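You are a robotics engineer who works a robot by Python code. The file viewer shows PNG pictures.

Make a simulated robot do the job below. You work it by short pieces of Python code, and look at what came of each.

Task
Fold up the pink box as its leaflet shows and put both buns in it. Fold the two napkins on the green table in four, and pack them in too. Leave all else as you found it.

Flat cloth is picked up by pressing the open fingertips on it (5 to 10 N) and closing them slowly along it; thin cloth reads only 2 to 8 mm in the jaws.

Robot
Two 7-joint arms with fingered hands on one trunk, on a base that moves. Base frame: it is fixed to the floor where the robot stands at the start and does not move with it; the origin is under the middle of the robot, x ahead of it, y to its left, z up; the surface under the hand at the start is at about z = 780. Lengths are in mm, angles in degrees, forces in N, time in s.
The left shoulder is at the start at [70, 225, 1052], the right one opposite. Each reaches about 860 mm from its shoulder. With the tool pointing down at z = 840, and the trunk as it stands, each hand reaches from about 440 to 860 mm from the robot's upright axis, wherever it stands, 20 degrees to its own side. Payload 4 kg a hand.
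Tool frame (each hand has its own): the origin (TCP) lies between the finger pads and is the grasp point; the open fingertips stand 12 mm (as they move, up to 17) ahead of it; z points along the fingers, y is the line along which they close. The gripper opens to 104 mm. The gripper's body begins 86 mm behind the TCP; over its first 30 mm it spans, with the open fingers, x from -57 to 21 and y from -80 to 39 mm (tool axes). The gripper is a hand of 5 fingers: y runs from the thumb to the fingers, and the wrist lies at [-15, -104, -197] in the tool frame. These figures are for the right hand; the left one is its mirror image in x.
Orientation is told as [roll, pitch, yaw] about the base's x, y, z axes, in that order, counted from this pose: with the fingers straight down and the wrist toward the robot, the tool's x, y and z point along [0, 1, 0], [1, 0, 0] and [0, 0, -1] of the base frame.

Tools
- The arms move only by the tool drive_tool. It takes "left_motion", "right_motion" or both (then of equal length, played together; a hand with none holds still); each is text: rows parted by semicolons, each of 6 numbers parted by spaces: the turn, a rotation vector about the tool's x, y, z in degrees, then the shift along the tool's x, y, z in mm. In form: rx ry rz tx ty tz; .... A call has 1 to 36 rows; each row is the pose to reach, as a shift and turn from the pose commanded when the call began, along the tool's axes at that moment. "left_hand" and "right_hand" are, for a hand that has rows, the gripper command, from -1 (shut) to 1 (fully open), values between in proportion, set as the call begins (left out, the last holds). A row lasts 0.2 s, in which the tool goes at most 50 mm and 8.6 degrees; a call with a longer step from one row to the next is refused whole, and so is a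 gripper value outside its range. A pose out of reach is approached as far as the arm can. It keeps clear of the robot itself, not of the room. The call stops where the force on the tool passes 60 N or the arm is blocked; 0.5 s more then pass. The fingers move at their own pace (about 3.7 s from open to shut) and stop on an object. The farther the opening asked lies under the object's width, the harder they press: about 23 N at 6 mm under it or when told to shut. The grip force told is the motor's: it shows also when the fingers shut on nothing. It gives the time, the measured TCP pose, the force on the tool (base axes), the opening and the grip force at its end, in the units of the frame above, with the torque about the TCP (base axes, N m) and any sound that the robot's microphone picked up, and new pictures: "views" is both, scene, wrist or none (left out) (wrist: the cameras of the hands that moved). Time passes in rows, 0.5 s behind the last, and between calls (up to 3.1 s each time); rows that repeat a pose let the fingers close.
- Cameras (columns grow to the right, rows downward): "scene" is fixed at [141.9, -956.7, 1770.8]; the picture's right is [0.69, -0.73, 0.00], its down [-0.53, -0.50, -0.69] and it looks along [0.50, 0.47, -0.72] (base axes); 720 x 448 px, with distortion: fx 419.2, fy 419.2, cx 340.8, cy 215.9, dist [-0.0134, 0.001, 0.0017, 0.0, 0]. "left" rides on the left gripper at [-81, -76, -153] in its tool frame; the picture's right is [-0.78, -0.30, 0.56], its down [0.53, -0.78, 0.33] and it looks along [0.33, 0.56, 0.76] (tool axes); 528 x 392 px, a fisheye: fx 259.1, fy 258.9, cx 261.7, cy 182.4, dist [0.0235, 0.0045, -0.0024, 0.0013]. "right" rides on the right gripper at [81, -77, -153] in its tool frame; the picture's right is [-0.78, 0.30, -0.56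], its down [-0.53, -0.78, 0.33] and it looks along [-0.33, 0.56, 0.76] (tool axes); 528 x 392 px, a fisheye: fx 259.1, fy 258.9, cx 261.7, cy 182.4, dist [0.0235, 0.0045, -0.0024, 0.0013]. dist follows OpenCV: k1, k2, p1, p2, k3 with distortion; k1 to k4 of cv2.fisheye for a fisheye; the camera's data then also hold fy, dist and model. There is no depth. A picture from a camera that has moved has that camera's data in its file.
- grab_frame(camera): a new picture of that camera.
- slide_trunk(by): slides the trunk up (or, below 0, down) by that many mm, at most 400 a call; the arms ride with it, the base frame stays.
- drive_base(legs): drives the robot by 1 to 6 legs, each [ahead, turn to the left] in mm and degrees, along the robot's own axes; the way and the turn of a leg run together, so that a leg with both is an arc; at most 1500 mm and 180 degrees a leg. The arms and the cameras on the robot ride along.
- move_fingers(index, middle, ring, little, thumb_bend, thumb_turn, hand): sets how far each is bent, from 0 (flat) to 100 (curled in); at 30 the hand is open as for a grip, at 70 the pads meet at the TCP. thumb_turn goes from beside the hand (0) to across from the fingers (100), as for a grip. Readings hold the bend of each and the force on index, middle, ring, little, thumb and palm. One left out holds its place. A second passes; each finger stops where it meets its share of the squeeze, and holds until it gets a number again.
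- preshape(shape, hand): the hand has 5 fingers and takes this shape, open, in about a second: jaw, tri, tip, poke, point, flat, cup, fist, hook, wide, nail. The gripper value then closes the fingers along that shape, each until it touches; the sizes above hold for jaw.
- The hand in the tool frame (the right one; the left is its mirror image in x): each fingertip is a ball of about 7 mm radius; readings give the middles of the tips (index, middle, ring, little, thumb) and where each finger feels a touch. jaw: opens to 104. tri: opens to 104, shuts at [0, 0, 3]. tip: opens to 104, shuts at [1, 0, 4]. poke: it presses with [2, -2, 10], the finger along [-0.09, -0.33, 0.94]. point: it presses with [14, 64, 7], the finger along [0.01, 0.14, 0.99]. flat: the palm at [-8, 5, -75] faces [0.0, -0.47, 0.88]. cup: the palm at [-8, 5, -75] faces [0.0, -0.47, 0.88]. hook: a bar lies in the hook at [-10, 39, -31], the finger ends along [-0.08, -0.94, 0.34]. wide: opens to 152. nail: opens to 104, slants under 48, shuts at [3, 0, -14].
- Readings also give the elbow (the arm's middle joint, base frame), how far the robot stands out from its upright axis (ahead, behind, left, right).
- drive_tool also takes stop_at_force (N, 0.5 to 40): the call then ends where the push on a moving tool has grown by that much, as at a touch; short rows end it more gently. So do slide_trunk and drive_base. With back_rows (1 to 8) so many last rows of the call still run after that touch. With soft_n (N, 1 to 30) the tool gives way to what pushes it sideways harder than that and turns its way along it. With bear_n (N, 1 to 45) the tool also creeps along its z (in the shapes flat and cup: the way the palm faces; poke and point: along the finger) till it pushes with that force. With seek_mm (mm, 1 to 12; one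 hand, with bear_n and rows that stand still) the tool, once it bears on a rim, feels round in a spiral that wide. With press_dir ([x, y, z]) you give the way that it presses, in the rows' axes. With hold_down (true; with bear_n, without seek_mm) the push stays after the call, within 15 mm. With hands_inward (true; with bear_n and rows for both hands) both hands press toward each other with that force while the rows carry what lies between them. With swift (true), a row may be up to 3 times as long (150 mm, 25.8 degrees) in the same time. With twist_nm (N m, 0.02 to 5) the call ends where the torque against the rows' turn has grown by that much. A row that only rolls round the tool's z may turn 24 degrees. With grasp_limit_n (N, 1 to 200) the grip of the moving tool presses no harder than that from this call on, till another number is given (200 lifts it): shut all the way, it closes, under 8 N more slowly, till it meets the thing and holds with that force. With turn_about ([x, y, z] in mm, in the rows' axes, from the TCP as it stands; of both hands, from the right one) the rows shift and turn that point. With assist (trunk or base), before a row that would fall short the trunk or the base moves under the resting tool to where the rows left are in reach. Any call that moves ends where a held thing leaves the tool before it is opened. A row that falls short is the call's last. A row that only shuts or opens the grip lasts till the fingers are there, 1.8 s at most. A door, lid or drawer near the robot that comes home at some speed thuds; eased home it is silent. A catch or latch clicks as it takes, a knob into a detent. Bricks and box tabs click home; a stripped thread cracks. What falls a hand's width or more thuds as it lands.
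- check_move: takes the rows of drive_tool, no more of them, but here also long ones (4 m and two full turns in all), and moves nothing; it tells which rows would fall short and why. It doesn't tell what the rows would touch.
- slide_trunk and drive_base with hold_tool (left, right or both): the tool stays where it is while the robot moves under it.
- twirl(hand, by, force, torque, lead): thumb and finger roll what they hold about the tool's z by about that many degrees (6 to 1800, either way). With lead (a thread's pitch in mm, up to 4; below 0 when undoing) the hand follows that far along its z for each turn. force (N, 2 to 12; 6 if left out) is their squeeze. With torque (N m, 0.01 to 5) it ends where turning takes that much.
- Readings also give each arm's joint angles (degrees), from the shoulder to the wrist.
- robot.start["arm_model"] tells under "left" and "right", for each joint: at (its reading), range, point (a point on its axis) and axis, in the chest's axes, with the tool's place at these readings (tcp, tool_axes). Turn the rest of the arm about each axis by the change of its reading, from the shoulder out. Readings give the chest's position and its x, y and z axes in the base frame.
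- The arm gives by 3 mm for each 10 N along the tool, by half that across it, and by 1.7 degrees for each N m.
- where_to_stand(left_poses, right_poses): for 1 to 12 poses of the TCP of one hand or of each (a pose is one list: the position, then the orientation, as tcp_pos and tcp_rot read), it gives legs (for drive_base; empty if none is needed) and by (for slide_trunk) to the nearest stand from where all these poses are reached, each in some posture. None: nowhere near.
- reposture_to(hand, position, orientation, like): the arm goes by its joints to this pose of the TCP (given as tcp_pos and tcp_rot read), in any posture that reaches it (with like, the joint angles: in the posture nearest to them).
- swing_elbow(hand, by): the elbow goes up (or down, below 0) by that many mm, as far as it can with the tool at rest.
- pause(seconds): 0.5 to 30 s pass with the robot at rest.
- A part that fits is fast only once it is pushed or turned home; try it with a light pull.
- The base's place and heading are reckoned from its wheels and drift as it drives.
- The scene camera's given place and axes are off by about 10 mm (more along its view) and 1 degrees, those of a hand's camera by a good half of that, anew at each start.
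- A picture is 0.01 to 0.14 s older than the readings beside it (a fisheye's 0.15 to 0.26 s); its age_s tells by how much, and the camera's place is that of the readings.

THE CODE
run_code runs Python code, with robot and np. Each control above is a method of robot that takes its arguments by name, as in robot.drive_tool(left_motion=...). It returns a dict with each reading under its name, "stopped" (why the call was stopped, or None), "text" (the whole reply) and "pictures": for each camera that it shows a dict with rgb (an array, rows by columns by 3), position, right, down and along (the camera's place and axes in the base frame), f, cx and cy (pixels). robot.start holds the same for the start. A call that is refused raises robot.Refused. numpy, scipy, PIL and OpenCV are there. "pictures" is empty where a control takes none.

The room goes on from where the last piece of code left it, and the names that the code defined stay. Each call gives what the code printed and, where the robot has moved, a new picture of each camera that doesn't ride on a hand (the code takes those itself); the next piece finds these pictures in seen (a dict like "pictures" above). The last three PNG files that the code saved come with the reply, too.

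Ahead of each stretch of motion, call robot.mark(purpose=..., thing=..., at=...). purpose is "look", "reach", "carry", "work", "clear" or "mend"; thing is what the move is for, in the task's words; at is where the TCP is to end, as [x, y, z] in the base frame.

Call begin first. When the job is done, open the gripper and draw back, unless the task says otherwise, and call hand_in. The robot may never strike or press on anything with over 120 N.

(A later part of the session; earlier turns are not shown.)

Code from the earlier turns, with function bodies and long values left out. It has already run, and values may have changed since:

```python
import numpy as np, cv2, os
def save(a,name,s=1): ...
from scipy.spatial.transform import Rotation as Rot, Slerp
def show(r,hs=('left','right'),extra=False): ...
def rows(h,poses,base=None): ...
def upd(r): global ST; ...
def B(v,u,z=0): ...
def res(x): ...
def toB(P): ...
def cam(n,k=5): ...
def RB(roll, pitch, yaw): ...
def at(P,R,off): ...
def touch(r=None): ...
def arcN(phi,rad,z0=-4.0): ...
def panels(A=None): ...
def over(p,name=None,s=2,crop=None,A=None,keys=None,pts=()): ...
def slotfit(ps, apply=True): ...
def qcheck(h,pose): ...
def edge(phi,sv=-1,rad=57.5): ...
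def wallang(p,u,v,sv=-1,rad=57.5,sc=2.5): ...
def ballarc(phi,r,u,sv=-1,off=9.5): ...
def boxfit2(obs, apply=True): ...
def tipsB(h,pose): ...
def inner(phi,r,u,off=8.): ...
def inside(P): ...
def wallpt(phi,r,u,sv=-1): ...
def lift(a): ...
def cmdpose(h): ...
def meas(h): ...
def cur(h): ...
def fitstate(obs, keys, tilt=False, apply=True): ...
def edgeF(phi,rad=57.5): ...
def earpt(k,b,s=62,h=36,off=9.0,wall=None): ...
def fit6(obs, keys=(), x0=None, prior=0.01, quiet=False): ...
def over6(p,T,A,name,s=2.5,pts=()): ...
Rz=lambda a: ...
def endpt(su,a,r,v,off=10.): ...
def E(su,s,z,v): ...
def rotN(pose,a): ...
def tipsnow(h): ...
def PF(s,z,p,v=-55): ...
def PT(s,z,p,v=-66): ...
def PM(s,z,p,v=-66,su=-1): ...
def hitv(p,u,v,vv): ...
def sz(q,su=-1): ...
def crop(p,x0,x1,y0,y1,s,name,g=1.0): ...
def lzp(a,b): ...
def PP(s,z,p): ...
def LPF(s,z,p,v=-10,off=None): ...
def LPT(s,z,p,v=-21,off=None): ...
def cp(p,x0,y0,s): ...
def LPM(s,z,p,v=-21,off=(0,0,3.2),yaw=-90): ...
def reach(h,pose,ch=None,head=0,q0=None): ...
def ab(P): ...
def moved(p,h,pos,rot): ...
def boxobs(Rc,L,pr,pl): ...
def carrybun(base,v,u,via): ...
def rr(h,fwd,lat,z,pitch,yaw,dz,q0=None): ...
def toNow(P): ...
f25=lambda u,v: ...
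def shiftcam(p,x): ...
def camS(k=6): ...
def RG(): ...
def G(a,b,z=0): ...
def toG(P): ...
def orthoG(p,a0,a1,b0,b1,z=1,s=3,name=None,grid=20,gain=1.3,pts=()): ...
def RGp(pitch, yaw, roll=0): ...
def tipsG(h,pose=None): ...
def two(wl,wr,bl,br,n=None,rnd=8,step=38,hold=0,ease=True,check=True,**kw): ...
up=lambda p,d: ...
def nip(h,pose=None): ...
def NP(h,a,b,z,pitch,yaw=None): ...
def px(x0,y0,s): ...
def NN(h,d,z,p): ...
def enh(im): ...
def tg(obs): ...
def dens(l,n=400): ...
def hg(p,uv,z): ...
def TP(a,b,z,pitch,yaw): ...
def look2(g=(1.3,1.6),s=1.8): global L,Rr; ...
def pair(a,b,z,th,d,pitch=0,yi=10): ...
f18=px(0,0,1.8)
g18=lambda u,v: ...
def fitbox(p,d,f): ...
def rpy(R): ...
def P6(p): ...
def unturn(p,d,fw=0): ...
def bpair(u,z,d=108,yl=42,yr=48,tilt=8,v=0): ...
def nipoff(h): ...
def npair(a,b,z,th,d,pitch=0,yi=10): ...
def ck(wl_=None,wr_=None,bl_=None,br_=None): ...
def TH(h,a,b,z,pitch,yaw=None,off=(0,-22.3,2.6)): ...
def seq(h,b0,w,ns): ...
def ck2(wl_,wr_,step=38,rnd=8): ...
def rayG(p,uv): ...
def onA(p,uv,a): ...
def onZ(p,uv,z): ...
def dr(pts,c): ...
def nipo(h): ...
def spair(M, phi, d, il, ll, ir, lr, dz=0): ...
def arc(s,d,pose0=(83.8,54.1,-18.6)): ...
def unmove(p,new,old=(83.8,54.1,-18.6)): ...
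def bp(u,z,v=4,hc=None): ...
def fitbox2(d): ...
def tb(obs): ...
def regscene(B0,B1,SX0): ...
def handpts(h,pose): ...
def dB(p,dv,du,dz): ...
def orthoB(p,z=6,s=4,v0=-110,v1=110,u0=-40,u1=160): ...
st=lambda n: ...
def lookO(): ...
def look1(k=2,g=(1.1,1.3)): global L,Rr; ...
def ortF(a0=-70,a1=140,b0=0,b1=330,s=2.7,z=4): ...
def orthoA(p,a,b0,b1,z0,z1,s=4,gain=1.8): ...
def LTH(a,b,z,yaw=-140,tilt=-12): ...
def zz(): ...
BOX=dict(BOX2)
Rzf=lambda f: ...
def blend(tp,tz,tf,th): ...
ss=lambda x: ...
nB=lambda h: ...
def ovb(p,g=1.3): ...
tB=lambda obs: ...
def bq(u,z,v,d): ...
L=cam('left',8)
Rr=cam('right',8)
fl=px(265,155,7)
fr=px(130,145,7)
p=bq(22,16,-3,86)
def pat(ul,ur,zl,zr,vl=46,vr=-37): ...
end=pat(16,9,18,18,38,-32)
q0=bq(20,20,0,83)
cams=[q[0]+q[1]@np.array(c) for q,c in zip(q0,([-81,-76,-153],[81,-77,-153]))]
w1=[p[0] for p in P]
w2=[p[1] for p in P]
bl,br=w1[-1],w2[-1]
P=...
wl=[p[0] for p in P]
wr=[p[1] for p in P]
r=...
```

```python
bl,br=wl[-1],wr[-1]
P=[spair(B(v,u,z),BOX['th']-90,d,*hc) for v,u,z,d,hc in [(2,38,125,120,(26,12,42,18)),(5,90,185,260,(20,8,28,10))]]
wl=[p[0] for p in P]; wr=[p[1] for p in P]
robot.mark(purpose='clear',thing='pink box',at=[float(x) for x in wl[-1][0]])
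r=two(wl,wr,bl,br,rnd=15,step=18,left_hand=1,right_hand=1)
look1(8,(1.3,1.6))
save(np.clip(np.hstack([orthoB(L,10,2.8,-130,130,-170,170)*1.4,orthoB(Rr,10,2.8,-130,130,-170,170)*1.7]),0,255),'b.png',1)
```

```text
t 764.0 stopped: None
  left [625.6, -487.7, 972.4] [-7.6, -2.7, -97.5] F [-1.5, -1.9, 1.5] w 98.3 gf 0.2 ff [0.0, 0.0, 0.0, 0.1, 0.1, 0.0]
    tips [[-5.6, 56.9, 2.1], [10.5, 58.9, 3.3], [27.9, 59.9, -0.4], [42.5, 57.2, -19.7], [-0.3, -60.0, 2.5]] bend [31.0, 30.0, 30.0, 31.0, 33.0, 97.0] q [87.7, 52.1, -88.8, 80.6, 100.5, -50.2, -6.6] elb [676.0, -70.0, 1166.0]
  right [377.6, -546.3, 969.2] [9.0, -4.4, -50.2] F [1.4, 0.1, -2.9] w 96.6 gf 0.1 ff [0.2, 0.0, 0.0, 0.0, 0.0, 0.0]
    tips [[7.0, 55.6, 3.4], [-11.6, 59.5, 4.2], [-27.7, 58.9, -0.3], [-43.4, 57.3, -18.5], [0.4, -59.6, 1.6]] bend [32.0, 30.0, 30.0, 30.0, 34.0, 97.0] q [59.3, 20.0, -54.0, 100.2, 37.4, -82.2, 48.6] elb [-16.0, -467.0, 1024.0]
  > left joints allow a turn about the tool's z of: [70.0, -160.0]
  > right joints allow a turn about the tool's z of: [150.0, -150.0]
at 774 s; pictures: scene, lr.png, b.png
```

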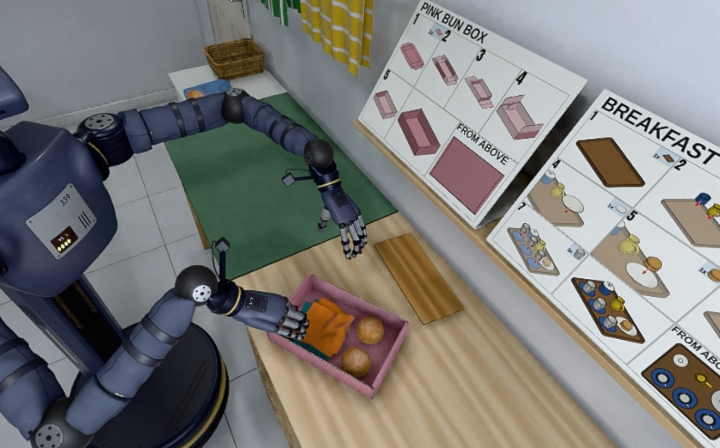

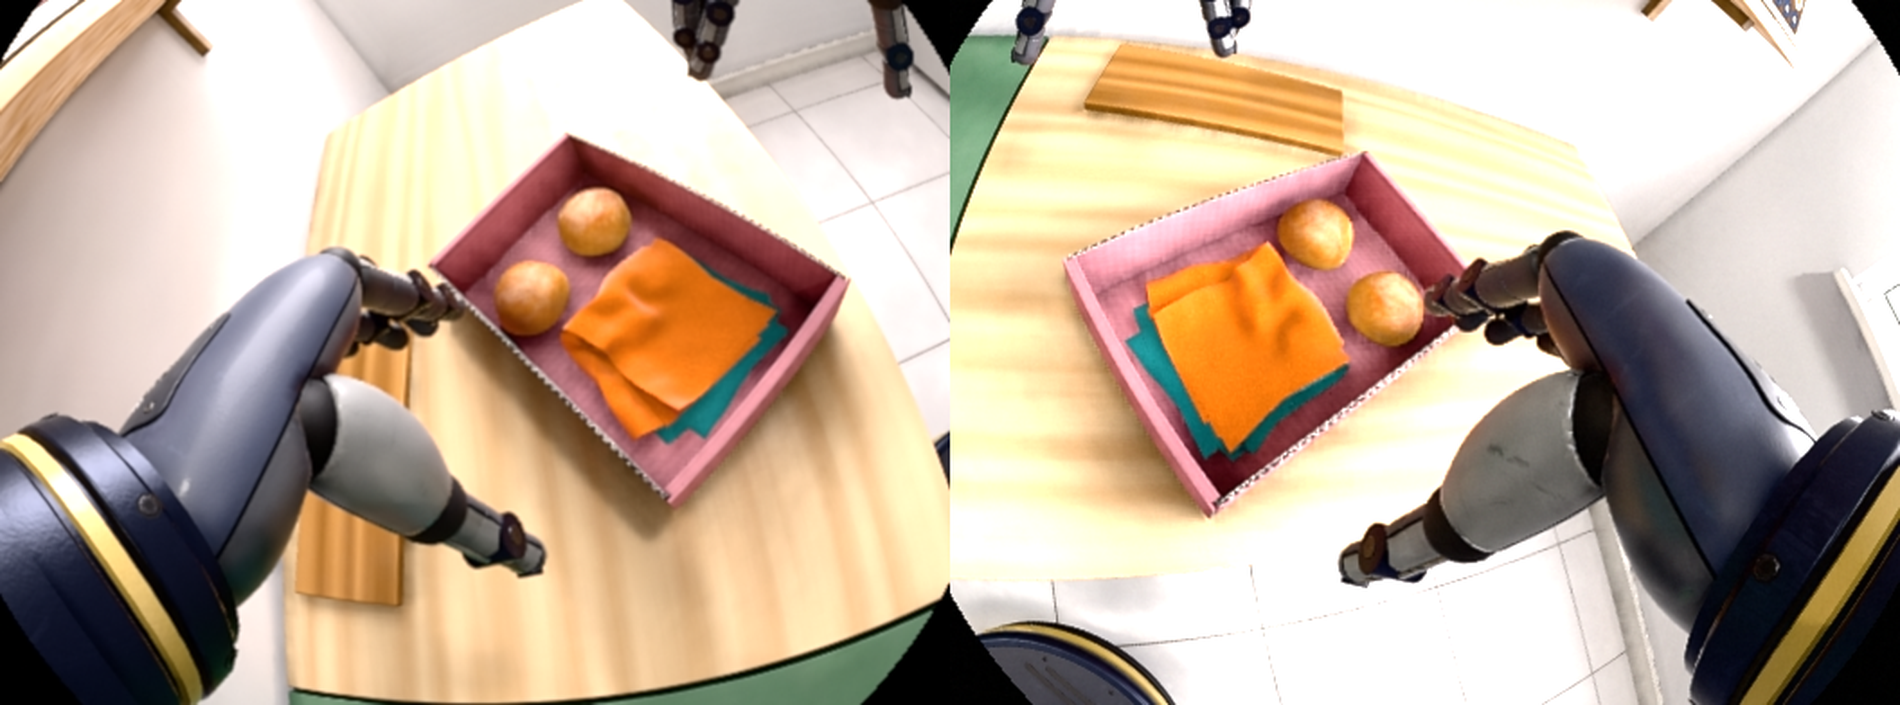

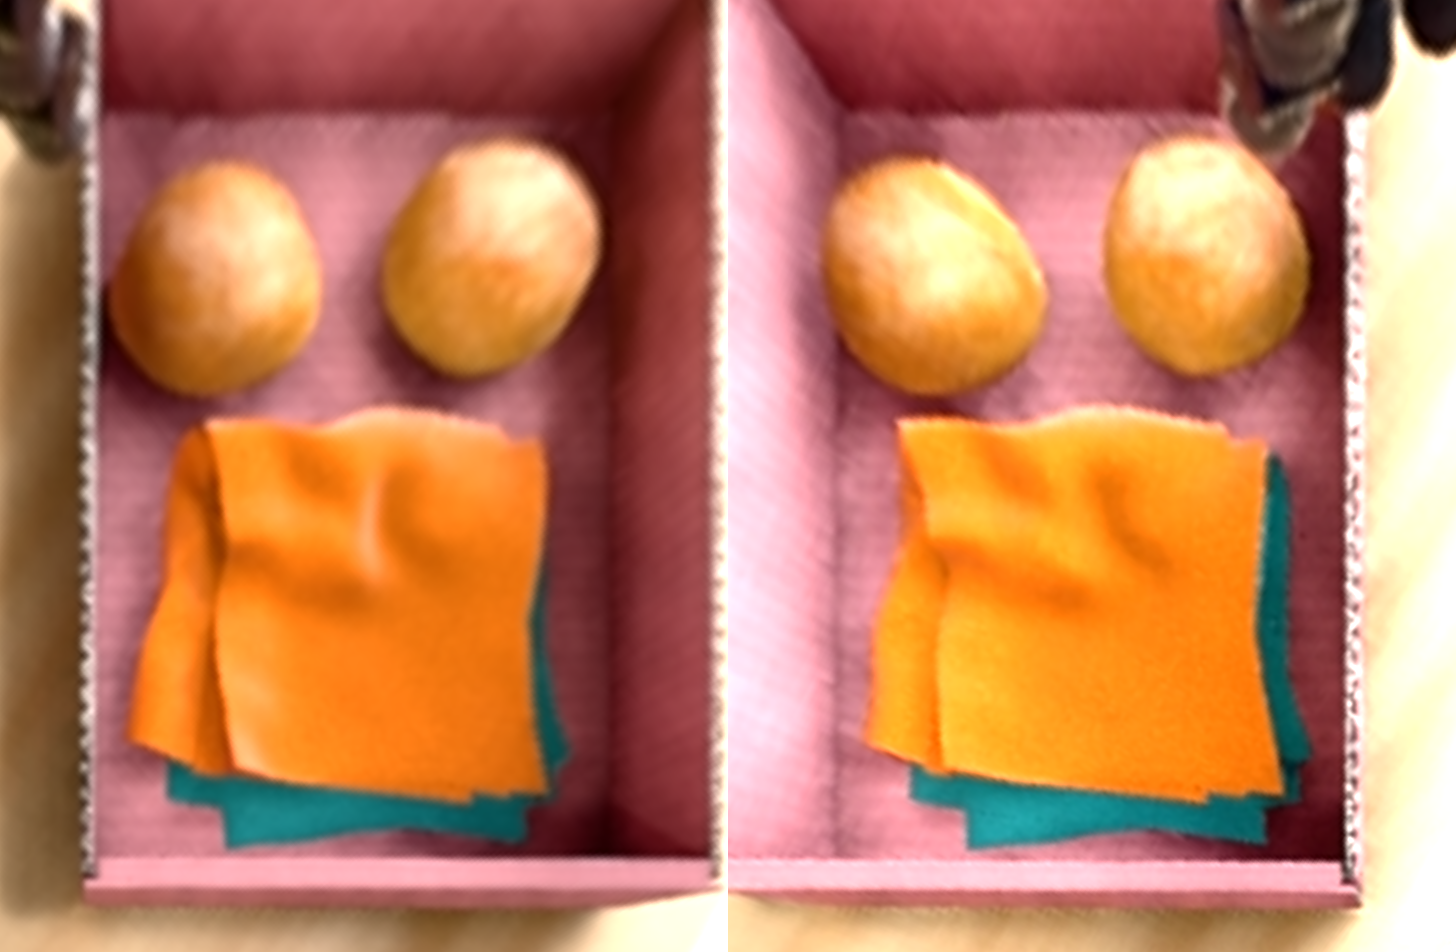

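```python
for a,b in [((562,329),(1269,241)),((658,237),(1349,364)),((776,312),(1228,456)),((635,438),(1146,282))]: print(tB([(L,*f18(*a)),(Rr,*g18(*b))]))
S=cam('scene',3); s0=robot.start['pictures']['scene']['rgb']
save(np.vstack([np.asarray(s0,float),np.asarray(S['rgb'],float)]),'a.png',1.6)
```

```text
(array([59.5, -9.7, 27.2]), array([0.7, 0.7]))
(array([-64. , -11.4,   8.9]), array([1.4, 1.4]))
(array([-68.1, 112.9,   1.5]), array([1.5, 1.5]))
(array([83.2, 93.6,  8. ]), array([0.6, 0.6]))
at 777 s; pictures: a.png
```

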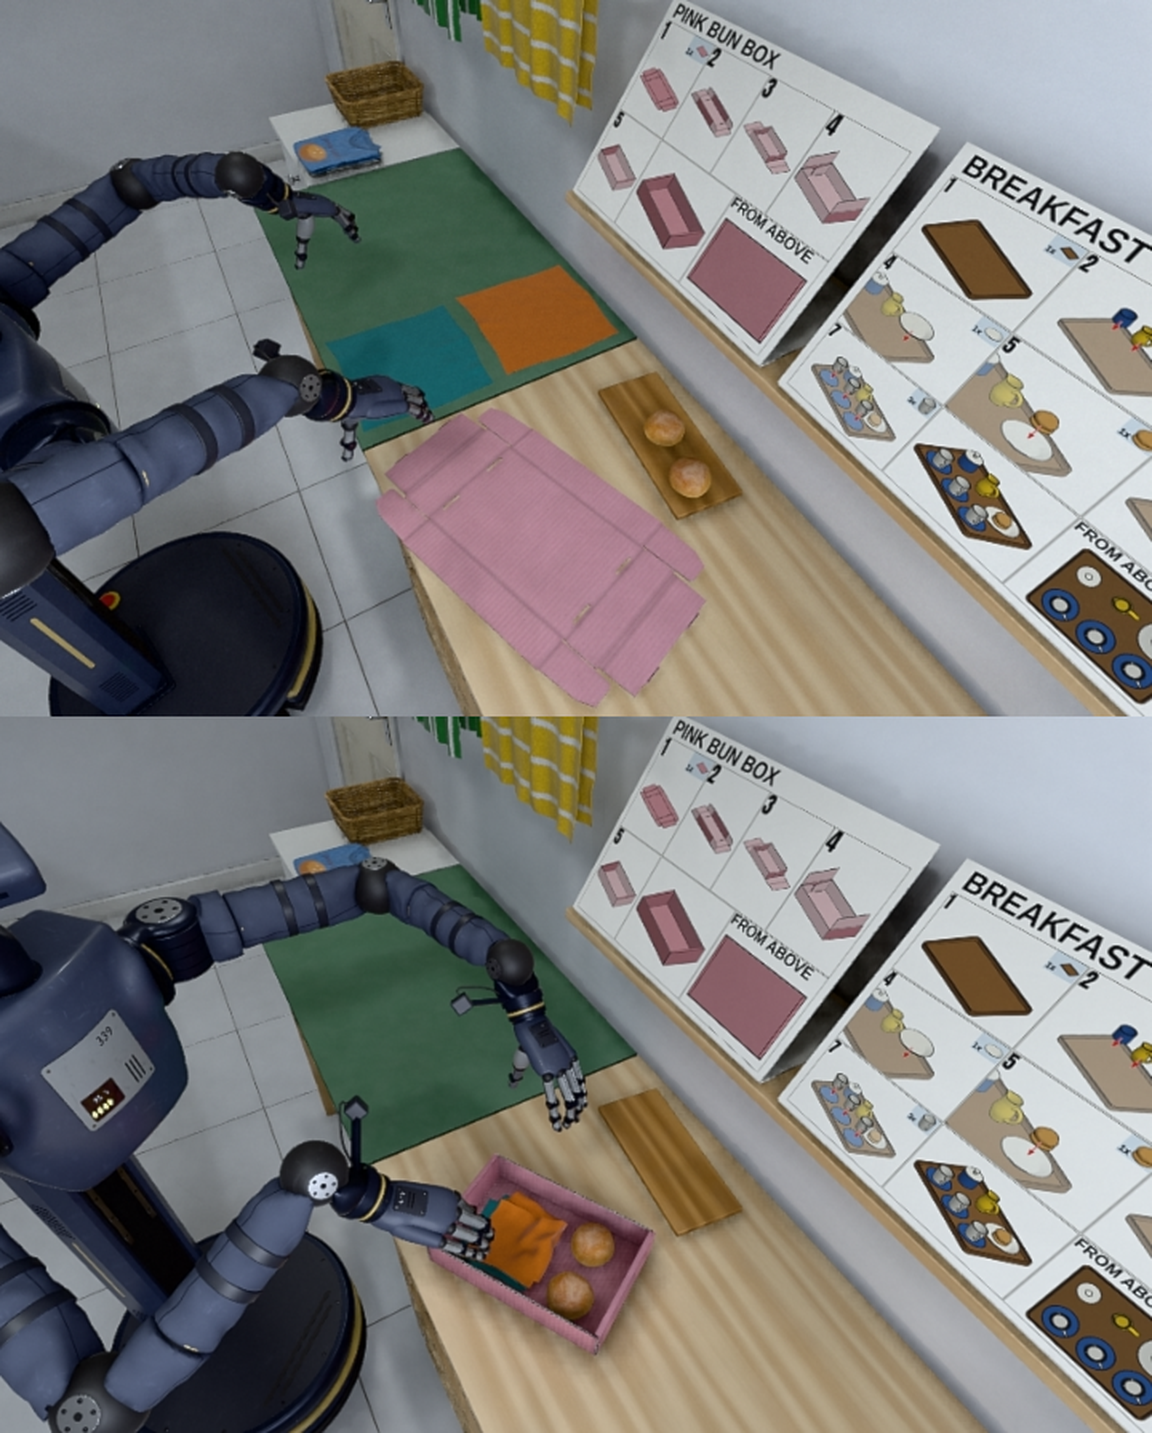

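```python
from PIL import Image
for c in ['scene','left','right']:
    r = robot.grab_frame(camera=c)
    p = r['pictures'][c]
    im = Image.fromarray(np.asarray(p['rgb']).astype(np.uint8))
    im = im.resize((im.width*2, im.height*2), Image.LANCZOS)
    im.save(f'final_{c}.png')
print(r['text'][:1500])
```

```text
taken
at 781 s; pictures: final_scene.png, final_left.png, final_right.png
```

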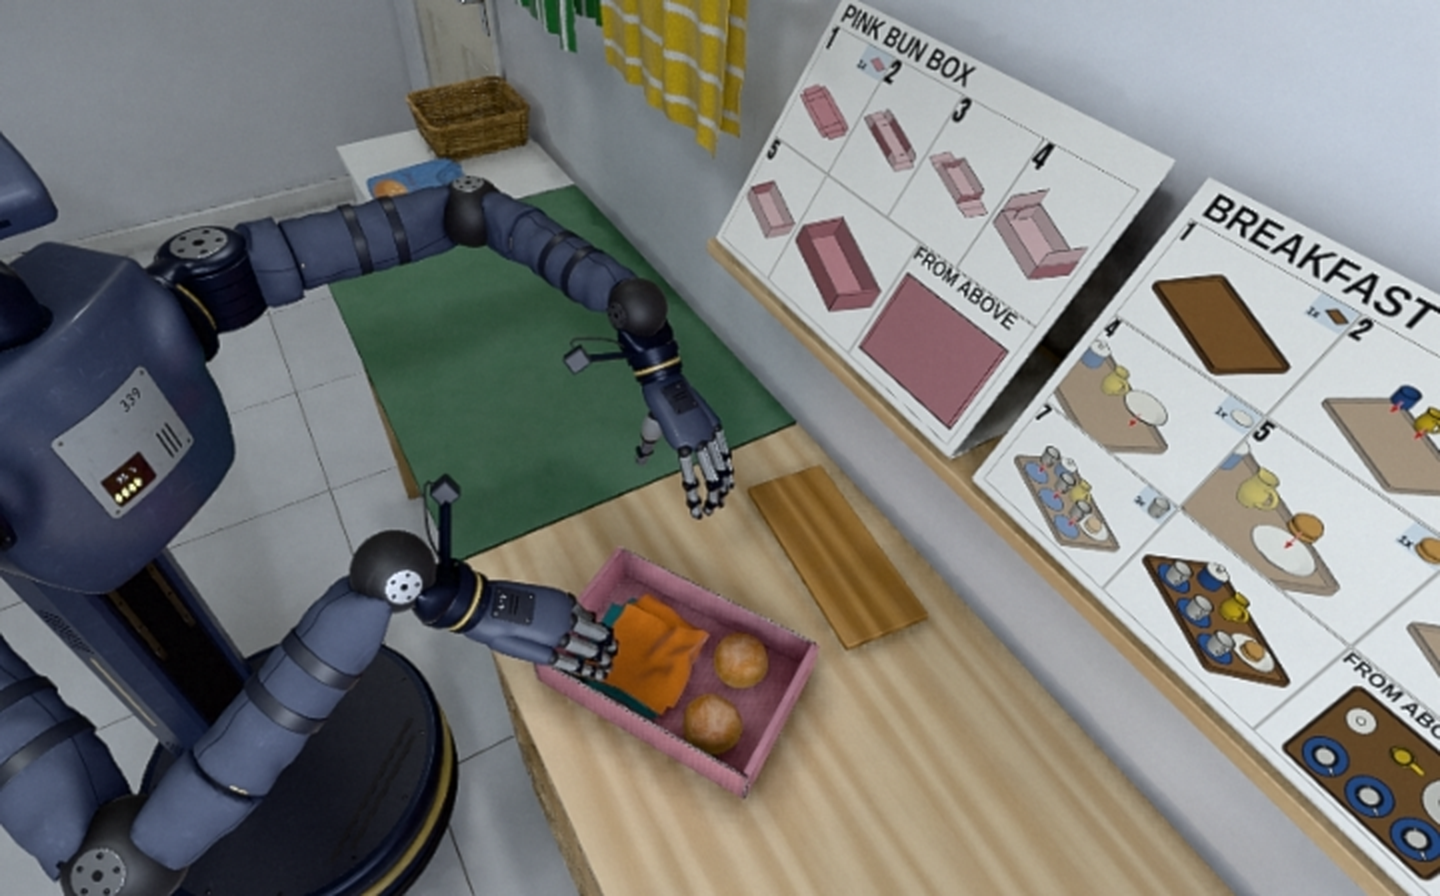

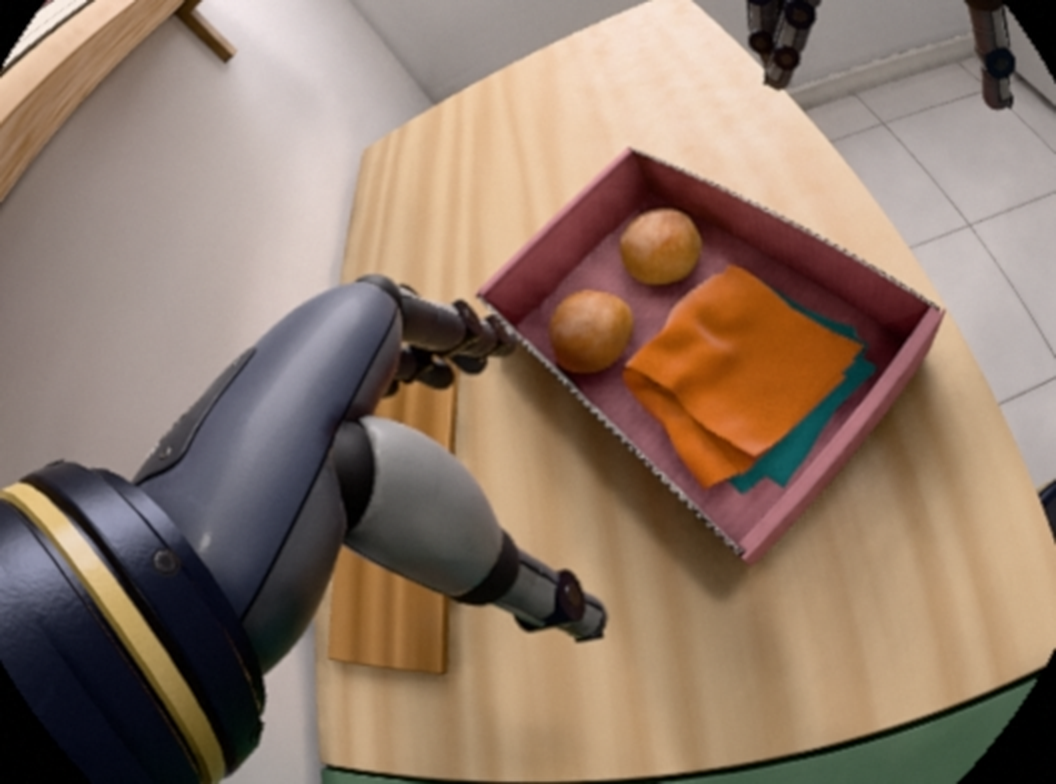

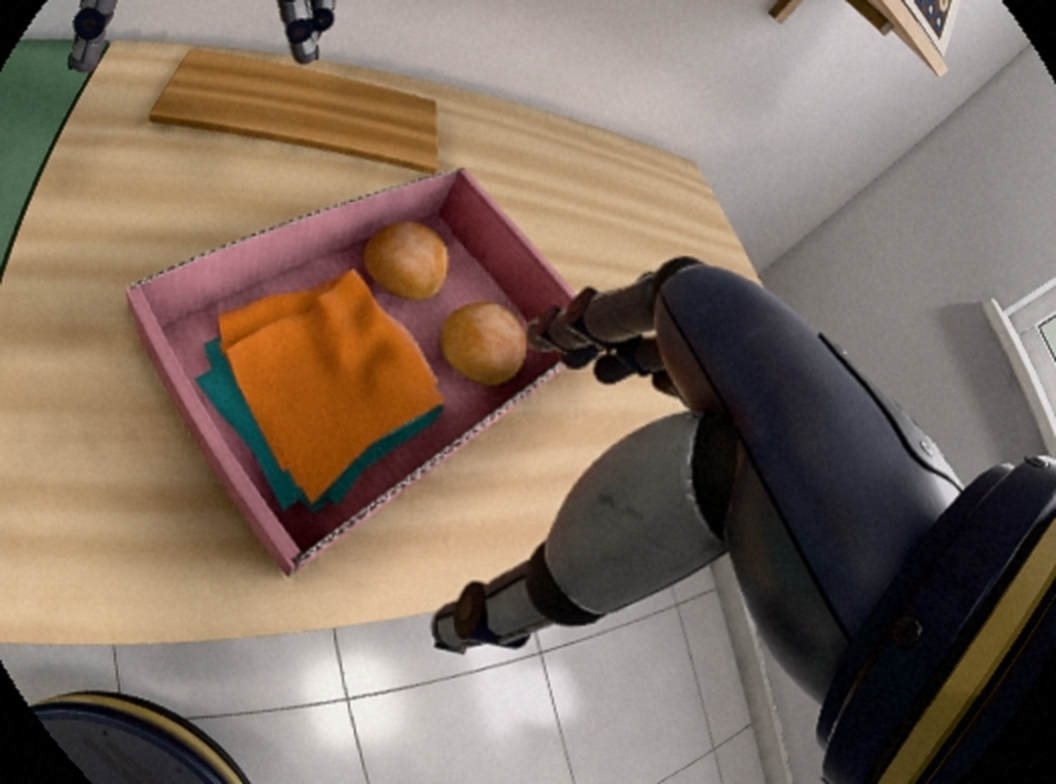

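Request:
hand_in()

```text
Handed in.
```

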